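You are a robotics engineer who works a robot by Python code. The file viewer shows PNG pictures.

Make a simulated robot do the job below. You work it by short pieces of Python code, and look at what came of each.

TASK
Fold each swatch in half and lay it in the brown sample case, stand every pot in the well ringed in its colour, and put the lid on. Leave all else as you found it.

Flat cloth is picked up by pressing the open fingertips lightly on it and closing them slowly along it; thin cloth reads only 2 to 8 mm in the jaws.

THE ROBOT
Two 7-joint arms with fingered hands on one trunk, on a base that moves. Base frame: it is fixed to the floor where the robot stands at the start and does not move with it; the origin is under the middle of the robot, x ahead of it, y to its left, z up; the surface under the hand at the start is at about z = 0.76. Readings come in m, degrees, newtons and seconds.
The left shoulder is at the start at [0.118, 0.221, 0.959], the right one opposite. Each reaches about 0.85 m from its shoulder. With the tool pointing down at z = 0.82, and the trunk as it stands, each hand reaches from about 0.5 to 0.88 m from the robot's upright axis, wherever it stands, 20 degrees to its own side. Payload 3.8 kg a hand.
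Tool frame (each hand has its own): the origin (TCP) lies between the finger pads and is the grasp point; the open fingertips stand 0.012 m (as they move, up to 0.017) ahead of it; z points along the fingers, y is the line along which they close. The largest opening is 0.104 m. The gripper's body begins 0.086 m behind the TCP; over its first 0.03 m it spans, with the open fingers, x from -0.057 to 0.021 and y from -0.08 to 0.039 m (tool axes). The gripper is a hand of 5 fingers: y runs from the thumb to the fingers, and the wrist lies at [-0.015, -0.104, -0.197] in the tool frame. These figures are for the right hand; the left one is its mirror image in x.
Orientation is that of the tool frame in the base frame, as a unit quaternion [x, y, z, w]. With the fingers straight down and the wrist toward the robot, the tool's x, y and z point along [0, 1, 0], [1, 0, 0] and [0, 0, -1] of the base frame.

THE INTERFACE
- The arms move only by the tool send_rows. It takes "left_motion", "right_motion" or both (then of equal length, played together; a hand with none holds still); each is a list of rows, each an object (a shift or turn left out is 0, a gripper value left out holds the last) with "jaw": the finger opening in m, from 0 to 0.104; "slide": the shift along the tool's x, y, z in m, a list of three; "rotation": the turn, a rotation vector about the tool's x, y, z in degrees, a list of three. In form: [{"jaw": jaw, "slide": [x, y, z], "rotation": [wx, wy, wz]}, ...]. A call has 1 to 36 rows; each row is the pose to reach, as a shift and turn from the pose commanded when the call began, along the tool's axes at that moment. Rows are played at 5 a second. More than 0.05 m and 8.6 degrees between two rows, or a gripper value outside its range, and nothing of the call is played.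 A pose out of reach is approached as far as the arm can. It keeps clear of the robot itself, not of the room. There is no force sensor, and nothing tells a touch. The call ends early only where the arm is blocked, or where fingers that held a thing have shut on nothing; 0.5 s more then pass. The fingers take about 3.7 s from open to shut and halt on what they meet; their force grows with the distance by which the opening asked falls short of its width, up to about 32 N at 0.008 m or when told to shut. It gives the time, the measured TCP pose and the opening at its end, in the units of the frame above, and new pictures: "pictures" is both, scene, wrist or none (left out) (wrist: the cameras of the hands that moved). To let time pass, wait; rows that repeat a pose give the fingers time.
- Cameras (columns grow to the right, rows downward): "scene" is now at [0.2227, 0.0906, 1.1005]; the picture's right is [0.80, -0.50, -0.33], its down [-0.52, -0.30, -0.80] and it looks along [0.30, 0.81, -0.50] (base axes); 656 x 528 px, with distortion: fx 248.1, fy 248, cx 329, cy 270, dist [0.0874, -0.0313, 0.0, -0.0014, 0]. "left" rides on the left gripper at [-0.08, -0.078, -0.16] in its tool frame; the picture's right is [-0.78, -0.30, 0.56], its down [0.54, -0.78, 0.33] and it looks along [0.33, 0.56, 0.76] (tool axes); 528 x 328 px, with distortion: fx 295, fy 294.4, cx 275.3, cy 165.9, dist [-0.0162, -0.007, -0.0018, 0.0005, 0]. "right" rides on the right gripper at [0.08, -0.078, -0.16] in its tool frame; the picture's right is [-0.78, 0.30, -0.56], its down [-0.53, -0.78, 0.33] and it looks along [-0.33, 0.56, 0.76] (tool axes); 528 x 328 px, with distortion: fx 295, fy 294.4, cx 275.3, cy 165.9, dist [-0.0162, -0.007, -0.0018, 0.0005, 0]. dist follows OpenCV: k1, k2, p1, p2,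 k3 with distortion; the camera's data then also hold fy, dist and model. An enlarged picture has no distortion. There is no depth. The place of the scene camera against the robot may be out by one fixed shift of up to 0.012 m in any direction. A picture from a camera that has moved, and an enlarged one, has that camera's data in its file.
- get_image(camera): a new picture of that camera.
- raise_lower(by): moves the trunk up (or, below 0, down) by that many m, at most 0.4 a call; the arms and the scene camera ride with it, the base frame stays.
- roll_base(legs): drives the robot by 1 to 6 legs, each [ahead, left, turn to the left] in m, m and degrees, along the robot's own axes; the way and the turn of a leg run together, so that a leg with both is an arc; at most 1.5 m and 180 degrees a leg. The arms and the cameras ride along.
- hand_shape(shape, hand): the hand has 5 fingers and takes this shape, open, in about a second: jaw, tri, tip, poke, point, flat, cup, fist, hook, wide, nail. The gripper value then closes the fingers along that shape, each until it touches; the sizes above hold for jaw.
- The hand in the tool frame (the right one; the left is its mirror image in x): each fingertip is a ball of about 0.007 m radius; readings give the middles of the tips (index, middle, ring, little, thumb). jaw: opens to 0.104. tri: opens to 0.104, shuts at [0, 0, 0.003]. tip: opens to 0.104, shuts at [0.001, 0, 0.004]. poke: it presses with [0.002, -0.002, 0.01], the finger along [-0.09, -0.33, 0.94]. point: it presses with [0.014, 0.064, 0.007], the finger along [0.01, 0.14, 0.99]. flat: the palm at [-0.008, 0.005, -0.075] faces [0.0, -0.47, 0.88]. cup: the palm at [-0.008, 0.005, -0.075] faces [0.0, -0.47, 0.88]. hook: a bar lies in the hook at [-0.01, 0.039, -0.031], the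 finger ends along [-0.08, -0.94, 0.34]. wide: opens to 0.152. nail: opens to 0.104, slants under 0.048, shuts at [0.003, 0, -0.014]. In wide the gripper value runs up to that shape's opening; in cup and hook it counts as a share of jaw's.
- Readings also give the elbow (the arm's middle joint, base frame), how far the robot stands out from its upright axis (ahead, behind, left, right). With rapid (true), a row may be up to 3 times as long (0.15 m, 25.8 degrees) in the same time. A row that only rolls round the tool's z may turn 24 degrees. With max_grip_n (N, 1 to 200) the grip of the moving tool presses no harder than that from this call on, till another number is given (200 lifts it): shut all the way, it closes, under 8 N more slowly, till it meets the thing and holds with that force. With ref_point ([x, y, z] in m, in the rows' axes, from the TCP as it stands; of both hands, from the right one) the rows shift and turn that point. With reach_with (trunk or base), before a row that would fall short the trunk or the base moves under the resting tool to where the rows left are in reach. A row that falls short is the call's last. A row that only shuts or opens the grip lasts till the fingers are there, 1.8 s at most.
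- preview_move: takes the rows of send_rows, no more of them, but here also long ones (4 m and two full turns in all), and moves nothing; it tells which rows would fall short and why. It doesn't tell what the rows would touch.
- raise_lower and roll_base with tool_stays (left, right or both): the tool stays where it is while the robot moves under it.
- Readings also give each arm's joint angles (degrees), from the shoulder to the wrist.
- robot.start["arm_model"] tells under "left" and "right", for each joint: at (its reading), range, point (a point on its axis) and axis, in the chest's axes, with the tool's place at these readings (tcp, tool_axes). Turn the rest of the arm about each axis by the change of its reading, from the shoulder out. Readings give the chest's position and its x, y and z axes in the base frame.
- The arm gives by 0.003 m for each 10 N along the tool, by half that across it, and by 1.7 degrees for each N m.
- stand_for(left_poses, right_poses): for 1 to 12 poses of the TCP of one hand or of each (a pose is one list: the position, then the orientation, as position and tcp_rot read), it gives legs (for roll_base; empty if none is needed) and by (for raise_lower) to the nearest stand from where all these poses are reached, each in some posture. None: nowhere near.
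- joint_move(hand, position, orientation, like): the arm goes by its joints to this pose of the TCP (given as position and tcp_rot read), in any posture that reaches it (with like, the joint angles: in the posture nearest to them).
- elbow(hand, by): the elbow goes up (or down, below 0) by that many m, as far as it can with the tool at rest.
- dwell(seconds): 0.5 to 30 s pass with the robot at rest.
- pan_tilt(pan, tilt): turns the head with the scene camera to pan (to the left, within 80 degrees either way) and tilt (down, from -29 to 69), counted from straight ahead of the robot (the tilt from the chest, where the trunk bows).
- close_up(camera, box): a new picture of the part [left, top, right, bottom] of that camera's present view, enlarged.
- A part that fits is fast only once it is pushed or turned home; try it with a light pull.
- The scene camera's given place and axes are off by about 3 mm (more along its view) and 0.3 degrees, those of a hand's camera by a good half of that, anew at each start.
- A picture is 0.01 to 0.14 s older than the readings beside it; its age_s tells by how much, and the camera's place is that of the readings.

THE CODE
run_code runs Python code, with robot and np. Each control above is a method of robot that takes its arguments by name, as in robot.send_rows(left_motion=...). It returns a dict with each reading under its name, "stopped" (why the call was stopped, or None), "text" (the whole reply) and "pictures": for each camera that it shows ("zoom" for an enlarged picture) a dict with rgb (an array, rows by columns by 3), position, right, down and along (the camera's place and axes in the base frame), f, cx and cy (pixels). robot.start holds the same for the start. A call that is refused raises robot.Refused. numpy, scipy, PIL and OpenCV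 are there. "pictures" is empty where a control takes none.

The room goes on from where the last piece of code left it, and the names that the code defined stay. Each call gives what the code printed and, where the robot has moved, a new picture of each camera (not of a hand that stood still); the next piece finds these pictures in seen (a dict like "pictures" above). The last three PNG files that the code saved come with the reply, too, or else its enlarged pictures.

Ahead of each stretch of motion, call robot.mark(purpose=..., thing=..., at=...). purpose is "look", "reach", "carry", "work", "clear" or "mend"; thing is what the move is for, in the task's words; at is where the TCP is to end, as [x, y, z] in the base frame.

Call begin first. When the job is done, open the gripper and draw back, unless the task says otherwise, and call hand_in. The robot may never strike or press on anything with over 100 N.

Request:
begin()

```text
The code runs in /workdir/runs/start0.
time: 0.0
left_position: [0.39, 0.4645, 0.896]
left_tcp_rot: [0.709, 0.705, -0.002, 0.0]
left_gripper_width: 0.1037
left_shape: jaw
left_fingertips: [[-0.006, 0.0576, 0.0031], [0.0106, 0.0598, 0.0032], [0.0277, 0.0599, -0.0005], [0.0428, 0.056, -0.0191], [-0.0001, -0.0592, 0.0018]]
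left_joint angles: [-13.8, 60.8, 79.9, 125.7, 86.5, -98.4, 6.8]
left_elbow: [0.053, 0.49, 0.861]
right_position: [0.4302, -0.0163, 0.9042]
right_tcp_rot: [0.706, 0.708, -0.006, 0.001]
right_gripper_width: 0.1037
right_shape: jaw
right_fingertips: [[0.0053, 0.0583, 0.0033], [-0.0109, 0.0598, 0.0034], [-0.0282, 0.06, 0.0002], [-0.043, 0.0569, -0.0188], [-0.0003, -0.0587, 0.0021]]
right_joint angles: [137.7, 33.4, -82.1, 130.0, 83.7, -97.6, 95.2]
right_elbow: [0.352, -0.3572, 1.073]
trunk travel left (down, up): [-0.067, 0.389]
robot x, y, heading: [0.0004, -0.0005, -0.1]
stands out: [0.51, 0.32, 0.55, 0.41]
chest position: [0.0815, 0.0001, 0.974]
chest axes: [[0.9235, -0.0001, -0.3835], [0.0001, 1.0, -0.0001], [0.3835, 0.0001, 0.9235]]
head pan, tilt: [60.2, 20.2]
at 0 s; pictures: scene, right, left
```

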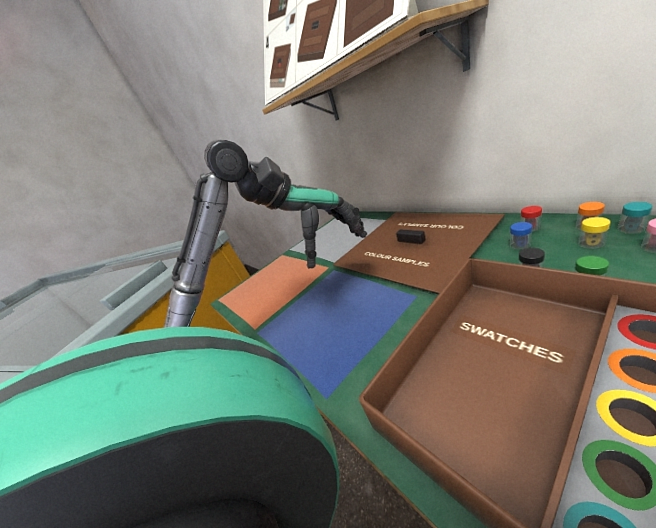

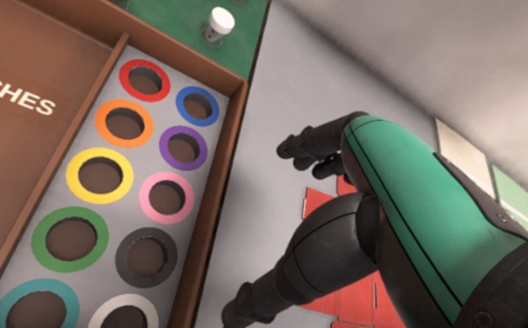

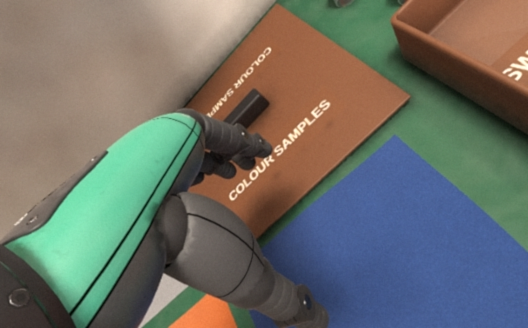

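```python
import json
s=robot.start
for k,v in s.items():
    if k=='pictures':
        for c,p in v.items():
            print(c,{kk:(vv if kk!='rgb' else vv.shape) for kk,vv in p.items()})
    else: print(k,v)
r=robot.close_up(camera='scene',box=[200,170,656,420])
print({kk:(vv if kk!='rgb' else vv.shape) for kk,vv in r['pictures']['zoom'].items()})
```

```text
stopped None
text time: 0.0
left_position: [0.39, 0.4645, 0.896]
left_tcp_rot: [0.709, 0.705, -0.002, 0.0]
left_gripper_width: 0.1037
left_shape: jaw
left_fingertips: [[-0.006, 0.0576, 0.0031], [0.0106, 0.0598, 0.0032], [0.0277, 0.0599, -0.0005], [0.0428, 0.056, -0.0191], [-0.0001, -0.0592, 0.0018]]
left_joint angles: [-13.8, 60.8, 79.9, 125.7, 86.5, -98.4, 6.8]
left_elbow: [0.053, 0.49, 0.861]
right_position: [0.4302, -0.0163, 0.9042]
right_tcp_rot: [0.706, 0.708, -0.006, 0.001]
right_gripper_width: 0.1037
right_shape: jaw
right_fingertips: [[0.0053, 0.0583, 0.0033], [-0.0109, 0.0598, 0.0034], [-0.0282, 0.06, 0.0002], [-0.043, 0.0569, -0.0188], [-0.0003, -0.0587, 0.0021]]
right_joint angles: [137.7, 33.4, -82.1, 130.0, 83.7, -97.6, 95.2]
right_elbow: [0.352, -0.3572, 1.073]
trunk travel left (down, up): [-0.067, 0.389]
robot x, y, heading: [0.0004, -0.0005, -0.1]
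stands out: [0.51, 0.32, 0.55, 0.41]
chest position: [0.0815, 0.0001, 0.974]
chest axes: [[0.9235, -0.0001, -0.3835], [0.0001, 1.0, -0.0001], [0.3835, 0.0001, 0.9235]]
head pan, tilt: [60.2, 20.2]
time 0.0
left_position [0.39, 0.4645, 0.896]
left_tcp_rot [0.709, 0.705, -0.002, 0.0]
left_gripper_width 0.1037
left_shape jaw
left_fingertips [[-0.006, 0.0576, 0.0031], [0.0106, 0.0598, 0.0032], [0.0277, 0.0599, -0.0005], [0.0428, 0.056, -0.0191], [-0.0001, -0.0592, 0.0018]]
left_joint angles [-13.8, 60.8, 79.9, 125.7, 86.5, -98.4, 6.8]
left_elbow [0.053, 0.49, 0.861]
right_position [0.4302, -0.0163, 0.9042]
right_tcp_rot [0.706, 0.708, -0.006, 0.001]
right_gripper_width 0.1037
right_shape jaw
right_fingertips [[0.0053, 0.0583, 0.0033], [-0.0109, 0.0598, 0.0034], [-0.0282, 0.06, 0.0002], [-0.043, 0.0569, -0.0188], [-0.0003, -0.0587, 0.0021]]
right_joint angles [137.7, 33.4, -82.1, 130.0, 83.7, -97.6, 95.2]
right_elbow [0.352, -0.3572, 1.073]
trunk travel left (down, up) [-0.067, 0.389]
robot x, y, heading [0.0004, -0.0005, -0.1]
stands out [0.51, 0.32, 0.55, 0.41]
chest position [0.0815, 0.0001, 0.974]
chest axes [[0.9235, -0.0001, -0.3835], [0.0001, 1.0, -0.0001], [0.3835, 0.0001, 0.9235]]
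head pan, tilt [60.2, 20.2]
scene {'position': array([0.2227, 0.0906, 1.1005]), 'right': array([ 0.801 , -0.4978, -0.3326]), 'down': array([-0.5188, -0.3001, -0.8005]), 'along': array([ 0.2986,  0.8137, -0.4986]), 'f': 248.1, 'cx': 329.0, 'cy': 270.0, 'fy': 248.0, 'dist': array([ 0.0874, -0.0313,  0.    , -0.0014,  0.    ]), 'model': 'radial', 'age_s': 0.035, 'rgb': (528, 656, 3)}
right {'position': array([0.3538, 0.0641, 1.0639]), 'right': array([ 0.3014, -0.7708,  0.5613]), 'down': array([-0.7775, -0.5395, -0.3232]), 'along': array([ 0.5519, -0.339 , -0.7619]), 'f': 295.0, 'cx': 275.3, 'cy': 165.9, 'fy': 294.4, 'dist': array([-0.0162, -0.007 , -0.0018,  0.0005,  0.    ]), 'model': 'radial', 'age_s': 0.043, 'rgb': (328, 528, 3)}
left {'position': array([0.3124, 0.3853, 1.0564]), 'right': array([-0.3022, -0.7767, -0.5527]), 'down': array([-0.7744,  0.5382, -0.3328]), 'along': array([ 0.5559,  0.3274, -0.764 ]), 'f': 295.0, 'cx': 275.3, 'cy': 165.9, 'fy': 294.4, 'dist': array([-0.0162, -0.007 , -0.0018,  0.0005,  0.    ]), 'model': 'radial', 'age_s': 0.049, 'rgb': (328, 528, 3)}
arm_model {'left': {'at': [-13.83, 60.76, 79.91, 125.67, 86.46, -98.45, 6.79], 'range': [[-66.0, 170.0], [-23.0, 147.0], [-147.0, 147.0], [2.0, 144.0], [-164.0, 164.0], [-115.0, 115.0], [-172.0, 172.0]], 'point': [[0.0396, 0.152, 0.0002], [0.0396, 0.221, 0.0002], [0.0294, 0.2975, -0.0414], [0.0167, 0.49, -0.1149], [0.0594, 0.5069, -0.016], [0.1426, 0.4806, 0.1893], [0.1899, 0.4802, 0.1612]], 'axis': [[0.0, -1.0, -0.0001], [0.9711, 0.0001, -0.2387], [0.1167, -0.8726, 0.4743], [0.9196, -0.0855, -0.3835], [-0.3728, 0.1181, -0.9203], [-0.067, -0.9927, -0.1003], [-0.8607, 0.0066, 0.5091]], 'slides': [False, False, False, False, False, False, False], 'tcp': [0.3142, 0.4642, 0.0467], 'tool_axes': [[0.0068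, 1.0, -0.0014], [0.9246, -0.0058, 0.381], [0.381, -0.0039, -0.9246]]}, 'right': {'at': [137.71, 33.36, -82.08, 130.0, 83.68, -97.58, 95.18], 'range': [[-66.0, 170.0], [-23.0, 147.0], [-147.0, 147.0], [2.0, 144.0], [-164.0, 164.0], [-115.0, 115.0], [-172.0, 172.0]], 'point': [[0.0396, -0.1522, 0.0001], [0.0396, -0.2212, 0.0001], [0.0889, -0.2694, 0.0543], [0.2115, -0.3573, 0.1953], [0.2126, -0.2505, 0.2169], [0.1772, -0.0303, 0.213], [0.2245, -0.0305, 0.1848]], 'axis': [[0.0, -1.0, -0.0001], [0.7399, 0.0001, -0.6727], [0.5618, -0.55, 0.618], [-0.7839, -0.1152, 0.6101], [-0.1587, 0.9872, -0.0174], [0.5103, 0.0971, 0.8545], [0.8588, -0.0046, -0.5123]], 'slides': [False, False, False, False, False, False, False], 'tcp': [0.3484, -0.0165, 0.0696], 'tool_axes': [[0.0004, 1.0, -0.0082], [0.926, 0.0027, 0.3775], [0.3775, -0.0078, -0.926]]}}
{'position': array([0.2227, 0.0906, 1.1005]), 'right': array([ 0.801 , -0.4978, -0.3326]), 'down': array([-0.5188, -0.3001, -0.8005]), 'along': array([ 0.2986,  0.8137, -0.4986]), 'f': 371.2, 'cx': 188.6, 'cy': 228.2, 'age_s': 0.035, 'rgb': (527, 656, 3)}
at 0 s; pictures: 002_zoom.png
```

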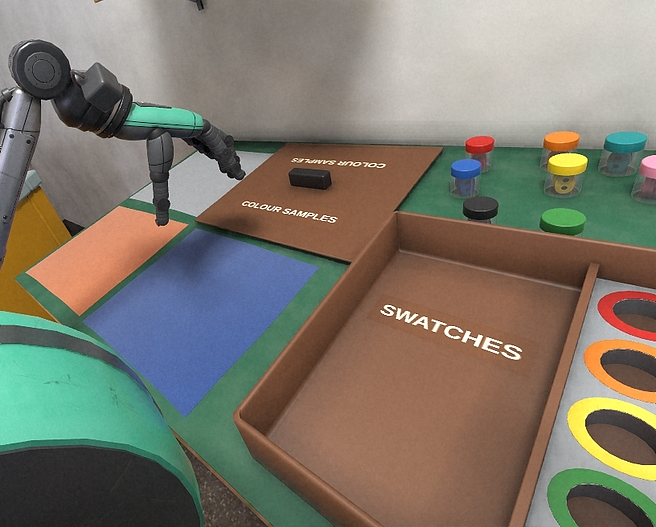

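```python
from PIL import Image
import cv2
PICS={}
PICS['s0']=robot.start['pictures']['scene']; PICS['l0']=robot.start['pictures']['left']; PICS['r0']=robot.start['pictures']['right']
robot.mark(purpose='look',thing='sample case and pots',at=[0.43,-0.016,0.904])
r=robot.pan_tilt(pan=10,tilt=25)
PICS['s1']=r['pictures']['scene']
print(r['text'])
```

```text
time: 1.0
left_position: [0.39, 0.4645, 0.8961]
left_tcp_rot: [0.709, 0.705, -0.002, 0.0]
left_gripper_width: 0.1037
left_shape: jaw
left_fingertips: [[-0.006, 0.0576, 0.0031], [0.0106, 0.0598, 0.0032], [0.0277, 0.0599, -0.0005], [0.0428, 0.056, -0.0191], [-0.0001, -0.0592, 0.0018]]
left_joint angles: [-13.8, 60.8, 79.9, 125.7, 86.5, -98.4, 6.8]
left_elbow: [0.053, 0.49, 0.861]
right_position: [0.4302, -0.0163, 0.9042]
right_tcp_rot: [0.706, 0.708, -0.006, 0.001]
right_gripper_width: 0.1037
right_shape: jaw
right_fingertips: [[0.0053, 0.0583, 0.0033], [-0.0109, 0.0598, 0.0034], [-0.0282, 0.06, 0.0002], [-0.043, 0.0569, -0.0188], [-0.0003, -0.0587, 0.0021]]
right_joint angles: [137.7, 33.4, -82.1, 130.0, 83.7, -97.6, 95.2]
right_elbow: [0.352, -0.3572, 1.073]
trunk travel left (down, up): [-0.067, 0.389]
robot x, y, heading: [0.0004, -0.0005, -0.1]
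stands out: [0.51, 0.32, 0.55, 0.41]
chest position: [0.0815, 0.0001, 0.974]
chest axes: [[0.9235, -0.0001, -0.3835], [0.0001, 1.0, -0.0001], [0.3835, 0.0001, 0.9235]]
head pan, tilt: [60.2, 20.2]
cut short: leg 1
at 1 s; pictures: scene
```

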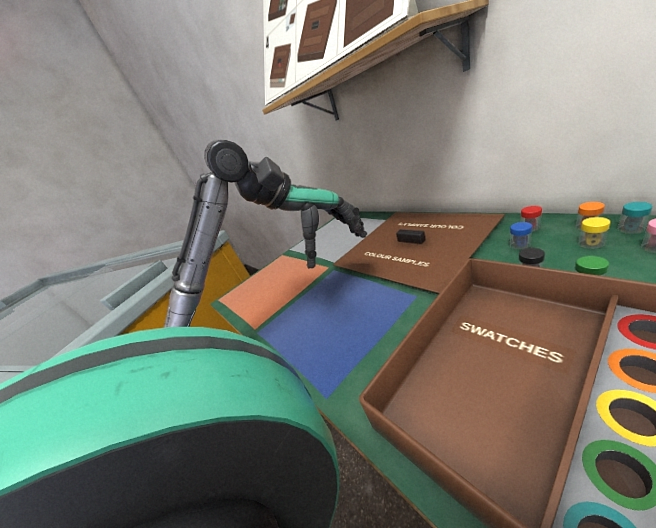

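```python
print(r['stopped']); print([k for k in r.keys()])
print(r.get('cut short'))
print([m for m in dir(robot) if not m.startswith('_')])
```

```text
None
['stopped', 'text', 'time', 'left_position', 'left_tcp_rot', 'left_gripper_width', 'left_shape', 'left_fingertips', 'left_joint angles', 'left_elbow', 'right_position', 'right_tcp_rot', 'right_gripper_width', 'right_shape', 'right_fingertips', 'right_joint angles', 'right_elbow', 'trunk travel left (down, up)', 'robot x, y, heading', 'stands out', 'chest position', 'chest axes', 'head pan, tilt', 'cut short', 'pictures']
leg 1
['Refused', 'start']
at 1 s; pictures: none, as the robot has not moved
```

```python
from scipy.spatial.transform import Rotation as Rot
np.set_printoptions(precision=4,suppress=True,linewidth=150)
def Kmat(p): return np.array([[p['f'],0,p['cx']],[0,p.get('fy',p['f']),p['cy']],[0,0,1.]])
def ray(p,uv):
    uv=np.array(uv,float).reshape(-1,1,2)
    d=p.get('dist',None)
    if d is None: n=(uv[:,0]-[p['cx'],p['cy']])/[p['f'],p.get('fy',p['f'])]
    else: n=cv2.undistortPointsIter(uv,Kmat(p),np.array(d,float),None,None,(cv2.TERM_CRITERIA_COUNT|cv2.TERM_CRITERIA_EPS,100,1e-10))[:,0]
    D=n[:,:1]*p['right']+n[:,1:]*p['down']+p['along']
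    return D/np.linalg.norm(D,axis=1,keepdims=True)
def onz(p,uv,z):
    D=ray(p,uv); t=(z-p['position'][2])/D[:,2]
    return p['position']+D*t[:,None]
def proj(p,P):
    P=np.array(P,float).reshape(-1,3)-p['position']
    C=np.stack([P@p['right'],P@p['down'],P@p['along']],1)
    d=p.get('dist',np.zeros(5))
    uv,_=cv2.projectPoints(C,np.zeros(3),np.zeros(3),Kmat(p),np.array(d,float))
    return uv[:,0]
def tri(obs):
    A=np.zeros((3,3));b=np.zeros(3);L=[]
    for p,uv in obs:
        d=ray(p,uv)[0];M=np.eye(3)-np.outer(d,d);A+=M;b+=M@p['position'];L.append((M,p['position']))
    X=np.linalg.solve(A,b)
    return X,[round(float(np.linalg.norm(M@(X-o))),4) for M,o in L]
def ortho(p,z,xr,yr,res=0.001):
    xs=np.arange(xr[1],xr[0],-res); ys=np.arange(yr[1],yr[0],-res)
    X,Y=np.meshgrid(xs,ys,indexing='ij')
    P=np.stack([X,Y,np.full_like(X,z)],-1).reshape(-1,3)
    Q=P-p['position']; dep=Q@p['along']
    n=np.stack([Q@p['right'],Q@p['down']],1)/np.maximum(dep,1e-6)[:,None]
    r2=(n**2).sum(1); d=p.get('dist',np.zeros(5))
    f=1+d[0]*r2+d[1]*r2**2+d[4]*r2**3
    xd=n[:,0]*f+2*d[2]*n[:,0]*n[:,1]+d[3]*(r2+2*n[:,0]**2); yd=n[:,1]*f+d[2]*(r2+2*n[:,1]**2)+2*d[3]*n[:,0]*n[:,1]
    u=xd*p['f']+p['cx']; v=yd*p.get('fy',p['f'])+p['cy']
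    bad=(dep<=0)|(r2>3.2); u[bad]=-10
    im=cv2.remap(np.ascontiguousarray(p['rgb']),u.reshape(X.shape).astype(np.float32),v.reshape(X.shape).astype(np.float32),cv2.INTER_CUBIC)
    return im
def grid(im,xr,yr,res,step=0.05):
    im=im.copy()
    for x in np.arange(np.ceil(xr[0]/step)*step,xr[1],step):
        v=int(round((xr[1]-x)/res)); cv2.line(im,(0,v),(8,v),(255,255,0),1); cv2.putText(im,'%.2f'%x,(10,v+4),0,0.35,(255,255,0),1)
    for y in np.arange(np.ceil(yr[0]/step)*step,yr[1],step):
        u=int(round((yr[1]-y)/res)); cv2.line(im,(u,0),(u,8),(255,255,0),1); cv2.putText(im,'%.2f'%y,(u-14,20),0,0.35,(255,255,0),1)
        for x in np.arange(np.ceil(xr[0]/step)*step,xr[1],step):
            v=int(round((xr[1]-x)/res)); cv2.circle(im,(u,v),1,(255,255,0),-1)
    return im
def save(im,name): Image.fromarray(im).save(name)
xr=(0.15,0.95);yr=(-0.2,0.95)
save(grid(ortho(PICS['s0'],0.76,xr,yr),xr,yr,0.001),'o1.png')
save(grid(np.maximum(ortho(PICS['l0'],0.76,xr,yr),ortho(PICS['r0'],0.76,xr,yr)),xr,yr,0.001),'o2.png')
print(tri([(PICS['s0'],(417,295)),(PICS['l0'],(396,135))]))
print(tri([(PICS['s0'],(438,293)),(PICS['l0'],(409,97))]))
print(tri([(PICS['s0'],(504,214)),(PICS['l0'],(278,4))]))
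print(tri([(PICS['s0'],(470,260)),(PICS['l0'],(392,18))]))
```

```text
(array([0.4636, 0.371 , 0.7797]), [0.0023, 0.0023])
(array([0.4857, 0.3414, 0.7858]), [0.0, 0.0])
(array([0.7648, 0.3962, 0.7875]), [0.0012, 0.0012])
(array([0.5378, 0.3162, 0.8328]), [0.0008, 0.0008])
at 1 s; pictures: o1.png, o2.png
```

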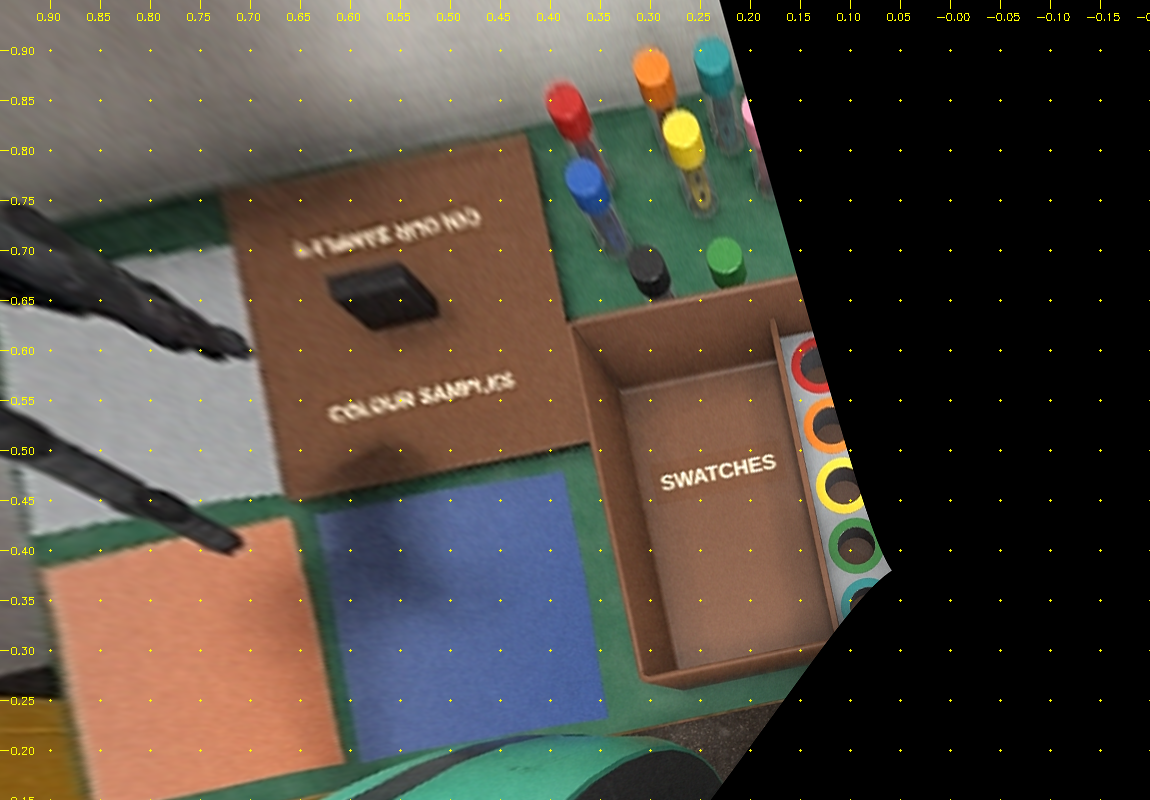

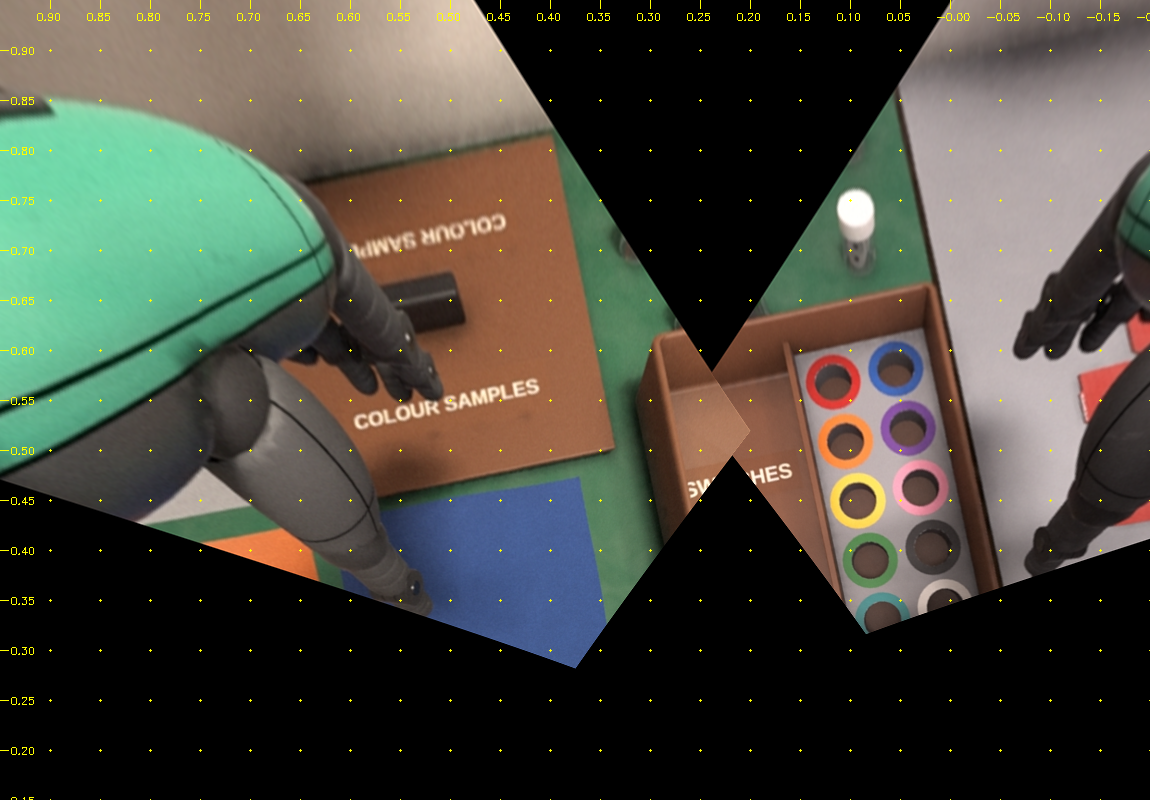

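```python
a=robot.close_up(camera='scene',box=[240,0,440,130])
b=robot.close_up(camera='scene',box=[490,180,656,300])
c=robot.close_up(camera='right',box=[264,100,528,328])
```

```text
at 1 s; pictures: 005_zoom.png, 006_zoom.png, 007_zoom.png
```

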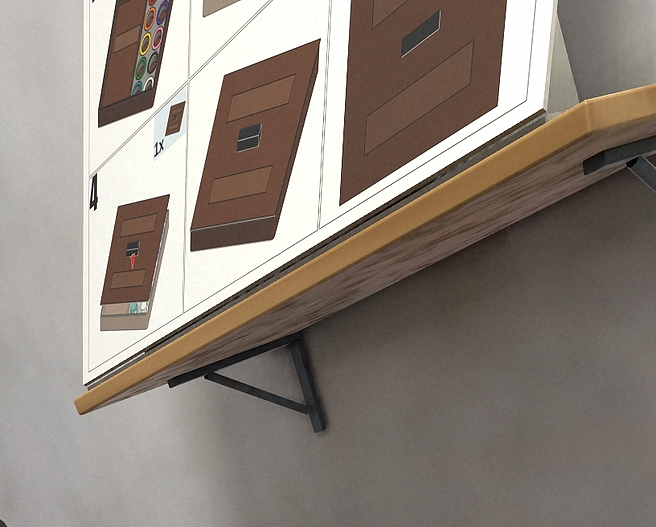

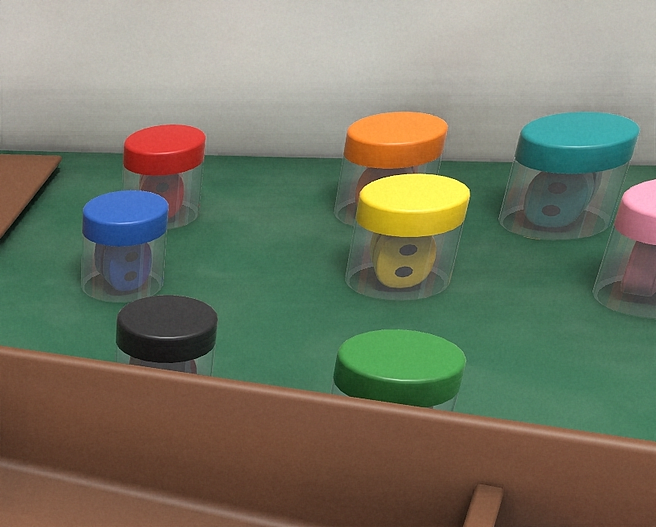

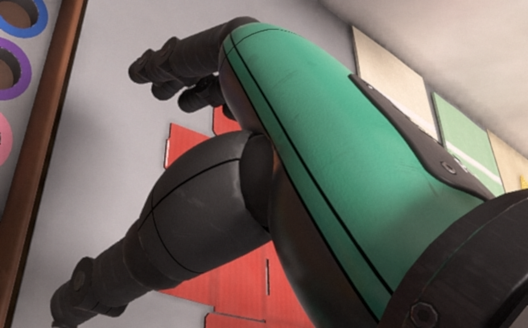

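```python
def brief(r):
    ks=['stopped','time','cut short','left_position','left_tcp_rot','left_gripper_width','left_joint angles','left_elbow','right_position','right_tcp_rot','right_gripper_width','right_joint angles','right_elbow','robot x, y, heading','chest position','head pan, tilt','trunk travel left (down, up)']
    print('; '.join('%s=%s'%(k,r[k]) for k in ks if k in r and r[k] is not None))
    ex=[k for k in r if k not in robot.start and k not in ks and k!='pictures']
    for k in ex: print('  EXTRA',k,r[k])
robot.mark(purpose='look',thing='swatches, pots and sample case',at=[0.43,-0.016,1.10])
r=robot.raise_lower(by=0.2)
print(r['text'])
ST=r
```

```text
time: 4.0
left_position: [0.3908, 0.4643, 1.0946]
left_tcp_rot: [0.711, 0.703, -0.005, 0.0]
left_gripper_width: 0.1037
left_shape: jaw
left_fingertips: [[-0.006, 0.0576, 0.0031], [0.0106, 0.0598, 0.0032], [0.0277, 0.0599, -0.0005], [0.0428, 0.056, -0.0191], [-0.0001, -0.0592, 0.0018]]
left_joint angles: [1.7, 60.3, 43.7, 117.3, 70.4, -99.3, 5.3]
left_elbow: [0.0511, 0.485, 1.064]
right_position: [0.4313, -0.0164, 1.103]
right_tcp_rot: [0.706, 0.708, -0.003, -0.001]
right_gripper_width: 0.1037
right_shape: jaw
right_fingertips: [[0.0053, 0.0583, 0.0033], [-0.0109, 0.0598, 0.0034], [-0.0282, 0.06, 0.0002], [-0.043, 0.0569, -0.0188], [-0.0003, -0.0587, 0.0021]]
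right_joint angles: [92.6, 29.3, -67.8, 119.9, 59.9, -106.2, 79.0]
right_elbow: [0.3059, -0.3401, 1.189]
trunk travel left (down, up): [-0.267, 0.189]
robot x, y, heading: [0.0005, -0.0005, -0.1]
stands out: [0.51, 0.32, 0.55, 0.4]
chest position: [-0.0011, 0.0002, 1.1951]
chest axes: [[0.9953, -0.0001, -0.0965], [0.0001, 1.0, -0.0002], [0.0965, 0.0002, 0.9953]]
head pan, tilt: [60.2, 20.2]
at 4 s; pictures: scene, right, left
```

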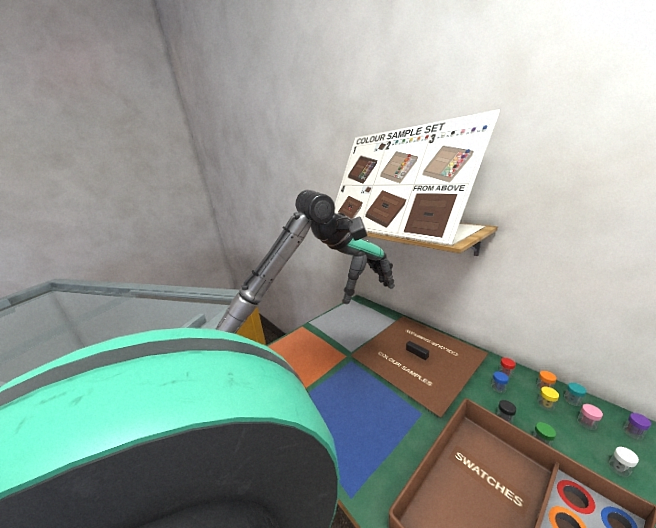

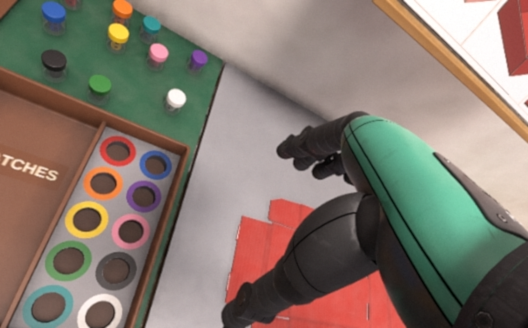

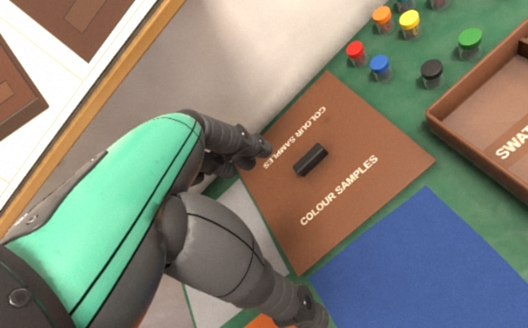

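```python
PICS['s2']=seen['scene'];PICS['l2']=seen['left'];PICS['r2']=seen['right']
print({k:v for k,v in seen['scene'].items() if k!='rgb'})
a=robot.close_up(camera='scene',box=[330,100,510,250])
b=robot.close_up(camera='scene',box=[335,120,425,195])
c=robot.close_up(camera='scene',box=[410,110,500,185])
```

```text
{'position': array([0.0969, 0.0908, 1.3576]), 'right': array([ 0.8633, -0.4977, -0.0836]), 'down': array([-0.2619, -0.3003, -0.9172]), 'along': array([ 0.4314,  0.8137, -0.3896]), 'f': 248.1, 'cx': 329.0, 'cy': 270.0, 'fy': 248.0, 'dist': array([ 0.0874, -0.0313,  0.    , -0.0014,  0.    ]), 'model': 'radial', 'age_s': 0.037}
at 4 s; pictures: 010_zoom.png, 011_zoom.png, 012_zoom.png
```

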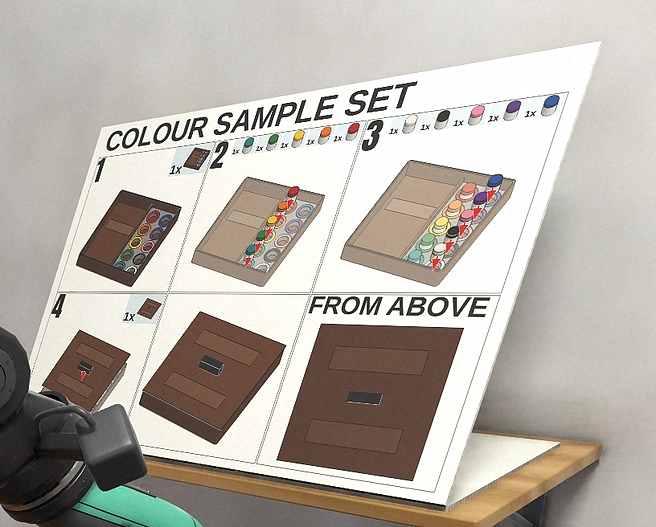

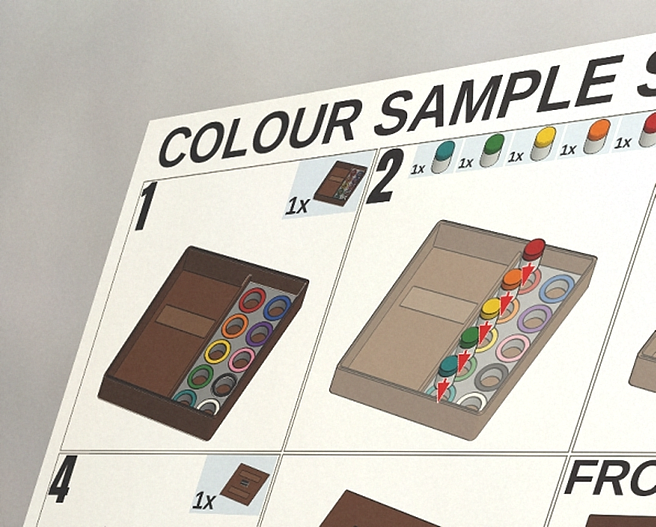

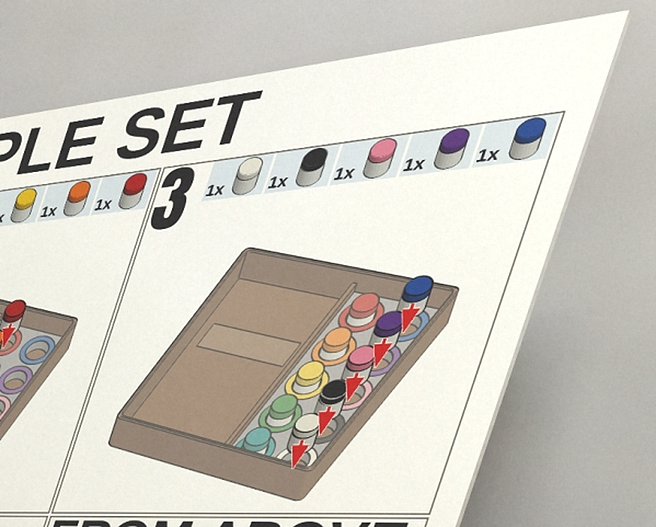

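```python
robot.mark(purpose='look',thing='sample case and pots',at=[0.431,-0.016,1.103])
r=robot.pan_tilt(pan=22,tilt=42)
PICS['s3']=r['pictures']['scene']
brief(r)
```

```text
time=5.5; left_position=[0.39, 0.4643, 1.0959]; left_tcp_rot=[0.711, 0.703, -0.004, 0.001]; left_gripper_width=0.1037; left_joint angles=[1.7, 60.4, 43.8, 117.3, 70.5, -99.3, 5.4]; left_elbow=[0.0511, 0.485, 1.064]; right_position=[0.4303, -0.0163, 1.1041]; right_tcp_rot=[0.706, 0.708, -0.004, -0.001]; right_gripper_width=0.1037; right_joint angles=[92.7, 29.2, -67.8, 119.8, 60.1, -106.3, 79.0]; right_elbow=[0.306, -0.3399, 1.1899]; robot x, y, heading=[0.0004, -0.0005, -0.1]; chest position=[-0.002, -0.0, 1.1953]; head pan, tilt=[22.0, 42.0]; trunk travel left (down, up)=[-0.267, 0.189]
at 5 s; pictures: scene
```

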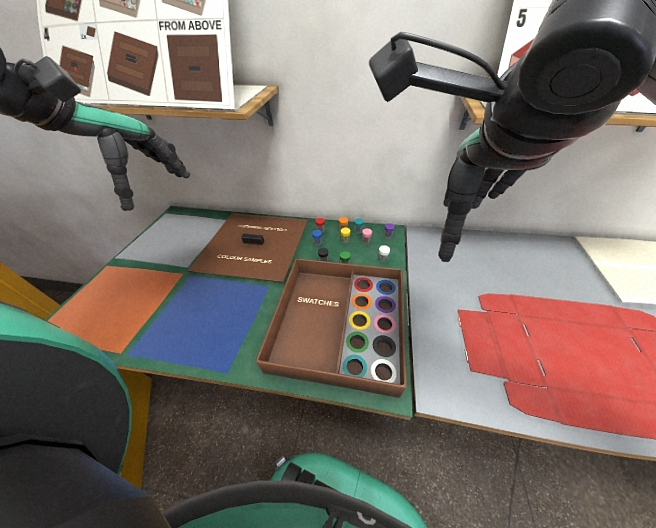

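```python
def zoom(cam,box,key=None):
    r=robot.close_up(camera=cam,box=[int(b) for b in box]); p=r['pictures']['zoom']
    if key: PICS[key]=p
    return p
zoom('scene',[245,250,425,405],'z3case')
zoom('scene',[295,195,415,285],'z3pots')
zoom('scene',[40,190,310,390],'z3sw')
print({k:v for k,v in PICS['s3'].items() if k!='rgb'})
```

```text
{'position': array([0.1259, 0.0348, 1.3168]), 'right': array([ 0.3729, -0.9272, -0.0357]), 'down': array([-0.6885, -0.2507, -0.6805]), 'along': array([ 0.622 ,  0.2784, -0.7319]), 'f': 248.1, 'cx': 329.0, 'cy': 270.0, 'fy': 248.0, 'dist': array([ 0.0874, -0.0313,  0.    , -0.0014,  0.    ]), 'model': 'radial', 'age_s': 0.037}
at 5 s; pictures: 015_zoom.png, 016_zoom.png, 017_zoom.png
```

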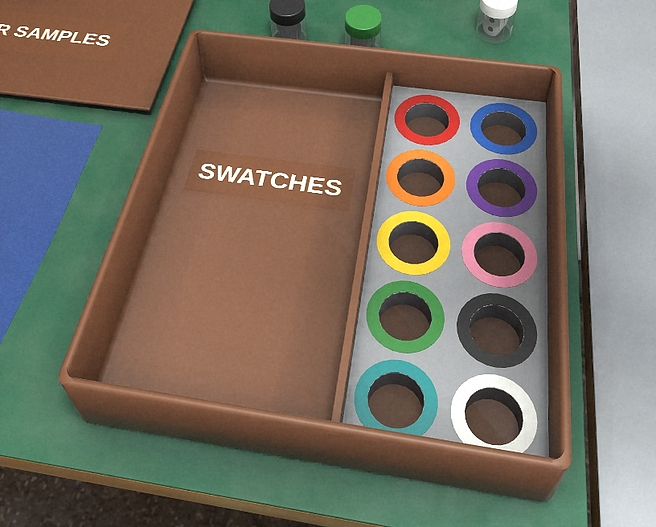

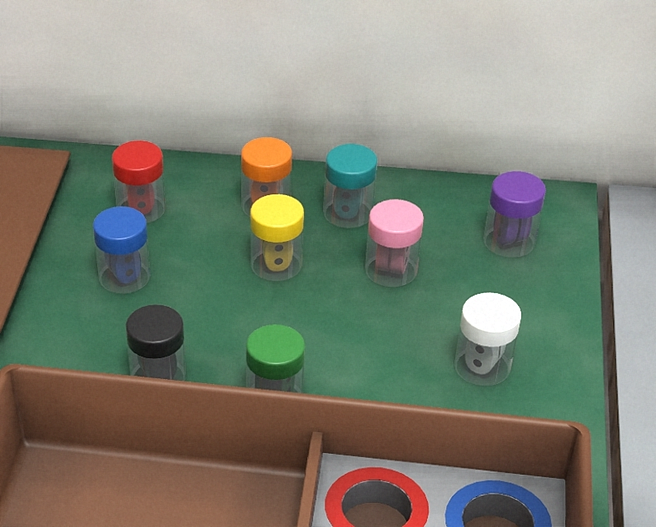

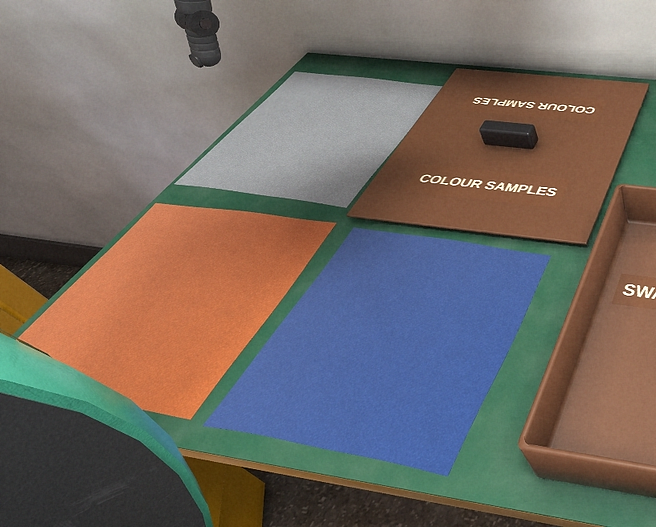

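```python
P=PICS
print('blue far right',tri([(P['z3sw'],(551,256)),(P['s0'],(417,295)),(P['l0'],(396,135)),(P['l2'],(427,186)),(P['s2'],(422,412))]))
print('blue near right',tri([(P['z3sw'],(449,475)),(P['s0'],(327,398)),(P['s2'],(351,497))]))
print('blue far left',tri([(P['z3sw'],(353,228)),(P['s0'],(333,270))]))
print('orange far right',tri([(P['z3sw'],(336,224)),(P['s0'],(329,268))]))
print('orange near right',tri([(P['z3sw'],(192,419)),(P['s0'],(256,329))]))
print('orange far left',tri([(P['z3sw'],(156,203)),(P['s0'],(283,255))]))
print('lid near right',tri([(P['z3sw'],(587,243)),(P['l0'],(409,97)),(P['l2'],(436,161)),(P['s2'],(441,416))]))
print('lid far right',tri([(P['z3sw'],(648,83)),(P['l0'],(278,4)),(P['l2'],(329,72)),(P['s2'],(488,350))]))
print('lid near left',tri([(P['z3sw'],(348,216)),(P['l2'],(299,276)),(P['s0'],(334,264))]))
print('red ring',tri([(P['z3case'],(427,119)),(P['r0'],(144,80)),(P['r2'],(117,150))]))
print('blue ring',tri([(P['z3case'],(503,128)),(P['r0'],(198,106)),(P['r2'],(156,164))]))
print('green ring',tri([(P['z3case'],(405,316)),(P['r0'],(70,238)),(P['r2'],(68,260))]))
print('black ring',tri([(P['z3case'],(497,329)),(P['r0'],(146,257)),(P['r2'],(117,270))]))
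print('white cap',tri([(P['z3pots'],(491,311)),(P['r0'],(222,17)),(P['r2'],(176,95))]))
print('black cap',tri([(P['z3pots'],(155,323)),(P['l2'],(431,67)),(P['r2'],(53,58)),(P['s0'],(531,252))]))
print('green cap',tri([(P['z3pots'],(276,343)),(P['l2'],(470,36)),(P['r2'],(99,82)),(P['s0'],(592,263))]))
print('case far left',tri([(P['z3case'],(194,31)),(P['l0'],(391,18)),(P['l2'],(425,112)),(P['s0'],(470,259))]))
print('case far right',tri([(P['z3case'],(561,68)),(P['r0'],(249,82)),(P['r2'],(188,146))]))
print('case near left',tri([(P['z3case'],(60,381)),(P['s0'],(360,401))]))
xr=(0.1,0.95);yr=(-0.2,0.95)
save(grid(ortho(PICS['s3'],0.778,xr,yr),xr,yr,0.001),'o1.png')
```

```text
blue far right (array([0.4631, 0.3707, 0.7848]), [0.0019, 0.0029, 0.0044, 0.0026, 0.0067])
blue near right (array([0.2351, 0.3439, 0.757 ]), [0.0024, 0.001, 0.002])
blue far left (array([0.4283, 0.6204, 0.7694]), [0.0008, 0.0008])
orange far right (array([0.4319, 0.6543, 0.7606]), [0.0001, 0.0001])
orange near right (array([0.1901, 0.6   , 0.7614]), [0.0006, 0.0006])
orange far left (array([0.3821, 0.9029, 0.7582]), [0.0007, 0.0007])
lid near right (array([0.4872, 0.3402, 0.7918]), [0.0033, 0.0049, 0.0025, 0.0047])
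lid far right (array([0.7628, 0.3958, 0.7986]), [0.0027, 0.0096, 0.0045, 0.011])
lid near left (array([0.4343, 0.6201, 0.7847]), [0.0028, 0.0009, 0.0022])
red ring (array([0.5444, 0.1161, 0.7996]), [0.0087, 0.0061, 0.0039])
blue ring (array([0.554 , 0.0594, 0.8037]), [0.0083, 0.0058, 0.0054])
green ring (array([0.3844, 0.0825, 0.8032]), [0.0082, 0.0036, 0.0046])
black ring (array([0.3953, 0.0269, 0.8073]), [0.0072, 0.0016, 0.0061])
white cap (array([0.6883, 0.096 , 0.8075]), [0.0093, 0.0065, 0.0035])
black cap (array([0.6095, 0.2626, 0.8204]), [0.0049, 0.0031, 0.0097, 0.006])
green cap (array([0.6162, 0.1969, 0.8205]), [0.005, 0.0034, 0.0078, 0.007])
case far left (array([0.5398, 0.3162, 0.8357]), [0.0026, 0.0023, 0.0042, 0.0028])
case far right (array([0.5934, 0.0321, 0.8396]), [0.0067, 0.0069, 0.0024])
case near left (array([0.2611, 0.2667, 0.8208]), [0.0009, 0.0009])
at 5 s; pictures: o1.png
```

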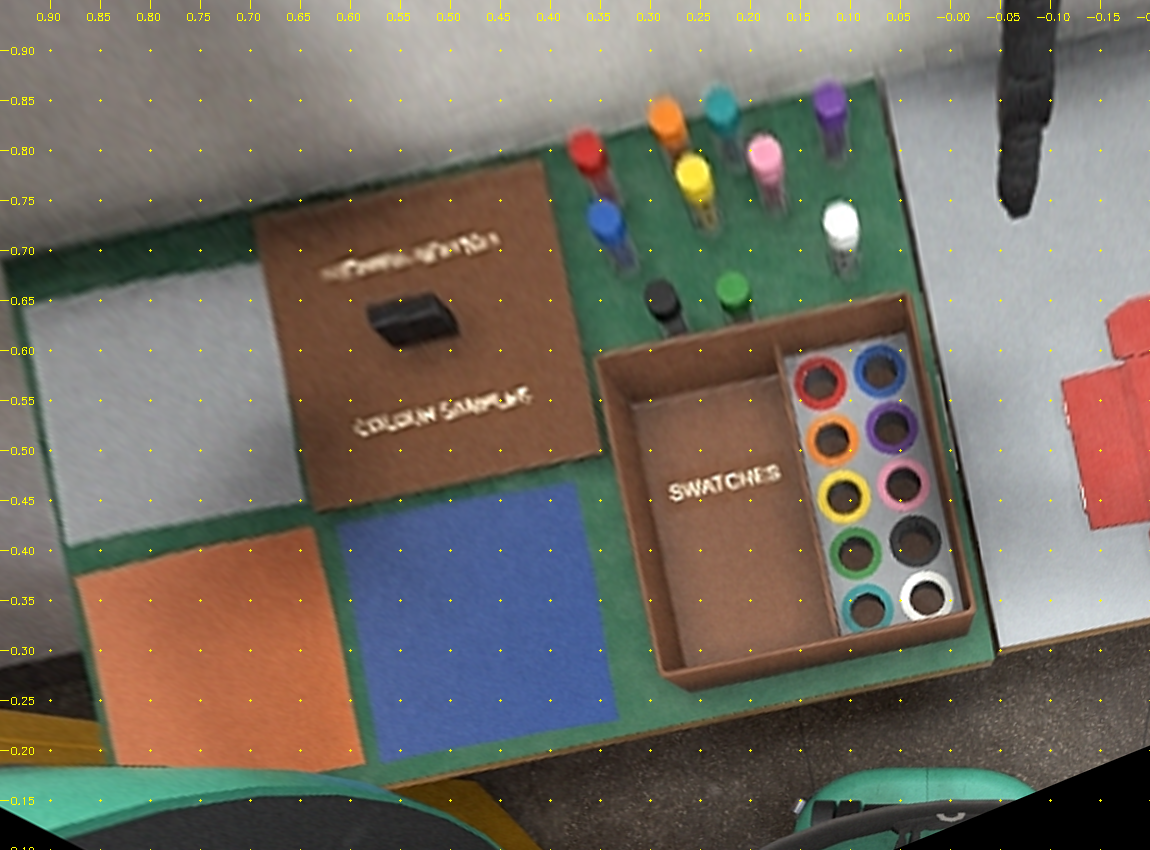

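```python
zoom('scene',[0,0,300,150],'z3shelf')
zoom('scene',[0,240,220,528],'z3cart')
robot.mark(purpose='look',thing='room beside the swatches',at=[0.39,0.464,1.096])
r=robot.pan_tilt(pan=80,tilt=35)
PICS['s4']=r['pictures']['scene']
brief(r)
```

```text
time=7.1; left_position=[0.39, 0.4643, 1.0961]; left_tcp_rot=[0.711, 0.703, -0.004, 0.001]; left_gripper_width=0.1037; left_joint angles=[1.8, 60.4, 43.8, 117.3, 70.5, -99.3, 5.4]; left_elbow=[0.0511, 0.485, 1.064]; right_position=[0.4303, -0.0163, 1.1043]; right_tcp_rot=[0.706, 0.708, -0.004, -0.001]; right_gripper_width=0.1037; right_joint angles=[92.7, 29.2, -67.7, 119.8, 60.2, -106.3, 79.0]; right_elbow=[0.306, -0.3399, 1.1899]; robot x, y, heading=[0.0004, -0.0005, -0.1]; chest position=[-0.002, -0.0, 1.1953]; head pan, tilt=[79.9, 34.9]; trunk travel left (down, up)=[-0.267, 0.189]
at 7 s; pictures: scene, 018_zoom.png, 019_zoom.png
```

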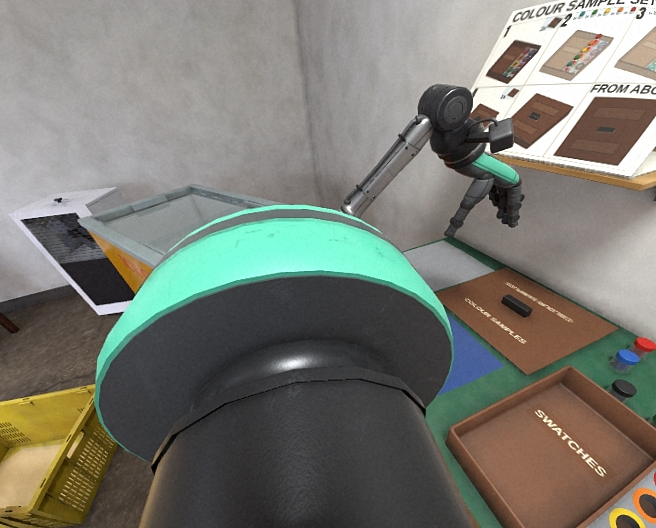

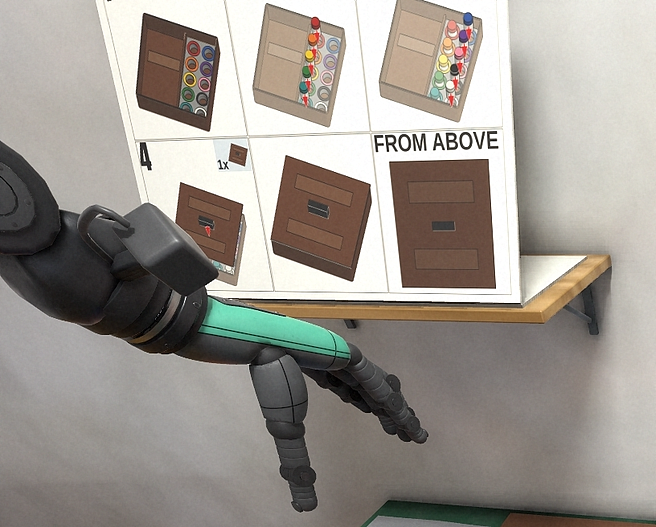

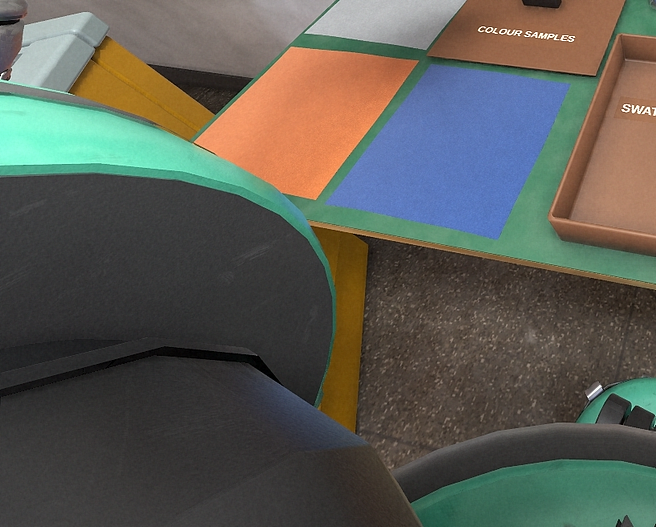

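```python
TH=np.radians(11.4)
EU=np.array([np.cos(TH),np.sin(TH),0]);EV=np.array([-np.sin(TH),np.cos(TH),0]);EZ=np.array([0,0,1.])
RT=np.stack([EU,EV,EZ],1)
def T(p): return np.array(p)@RT      # base -> table
def B(p): return np.array(p)@RT.T    # table -> base
def ttri(obs):
    X,e=tri(obs); return T(X),e
print('skip floor edge',T(onz(P['z3cart'],[(368,240),(357,430)],0)))
print('crate floor',T(onz(P['s4'],[(117,447),(83,524)],0)))
for z in (0.25,0.35): print('crate top',z,T(onz(P['s4'],[(94,386),(30,522),(0,402)],z)))
print('skip top far-left corner',ttri([(P['s4'],(192,186)),(P['s2'],(52,280))]))
print('skip top right corner',ttri([(P['z3cart'],(108,30)),(P['s2'],(257,302)),(P['s0'],(222,230))]))
print('shelf front right',ttri([(P['z3shelf'],(543,315)),(P['s2'],(461,250)),(P['s0'],(418,13))]))
print('shelf back right',ttri([(P['z3shelf'],(611,256)),(P['s2'],(497,227))]))
print('shelf front left',ttri([(P['s0'],(263,111)),(P['s4'],(497,159))]))
print('bracket bottom',ttri([(P['z3shelf'],(595,334)),(P['s2'],(476,256)),(P['s0'],(467,70))]))
print('skip near rim', T(onz(P['s4'],[(78,222),(150,265)],0.85)))
print('robot base',onz(P['s3'],[(290,455),(330,455),(420,520)],0.25))
print(r['stands out'])
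zoom('scene',[0,150,260,420],'z4')
```

```text
skip floor edge [[0.4565 1.047  0.    ]
 [0.0653 0.7925 0.    ]]
crate floor [[-0.8011  0.998   0.    ]
 [-0.8605  0.7267  0.    ]]
crate top 0.25 [[-0.82    1.1888  0.25  ]
 [-0.8719  0.6768  0.25  ]
 [-1.2364  1.2925  0.25  ]]
crate top 0.35 [[-0.7373  1.0869  0.35  ]
 [-0.7845  0.622   0.35  ]
 [-1.1154  1.1811  0.35  ]]
skip top far-left corner (array([-0.2029,  2.1355,  0.8555]), [0.0038, 0.0038])
skip top right corner (array([0.427 , 0.8758, 0.9123]), [0.002, 0.01, 0.0113])
shelf front right (array([0.6594, 0.2824, 1.1593]), [0.002, 0.0009, 0.0022])
shelf back right (array([0.9183, 0.298 , 1.1513]), [0.0011, 0.0011])
shelf front left (array([0.5206, 0.4591, 1.1642]), [0.0383, 0.0383])
bracket bottom (array([0.8854, 0.3262, 1.0688]), [0.0008, 0.0011, 0.0003])
skip near rim [[-0.7443  1.7907  0.85  ]
 [-0.3011  1.0852  0.85  ]]
robot base [[ 0.1884  0.2437  0.25  ]
 [ 0.238   0.1167  0.25  ]
 [ 0.1984 -0.1828  0.25  ]]
[0.51, 0.32, 0.55, 0.4]
at 7 s; pictures: 022_zoom.png
```

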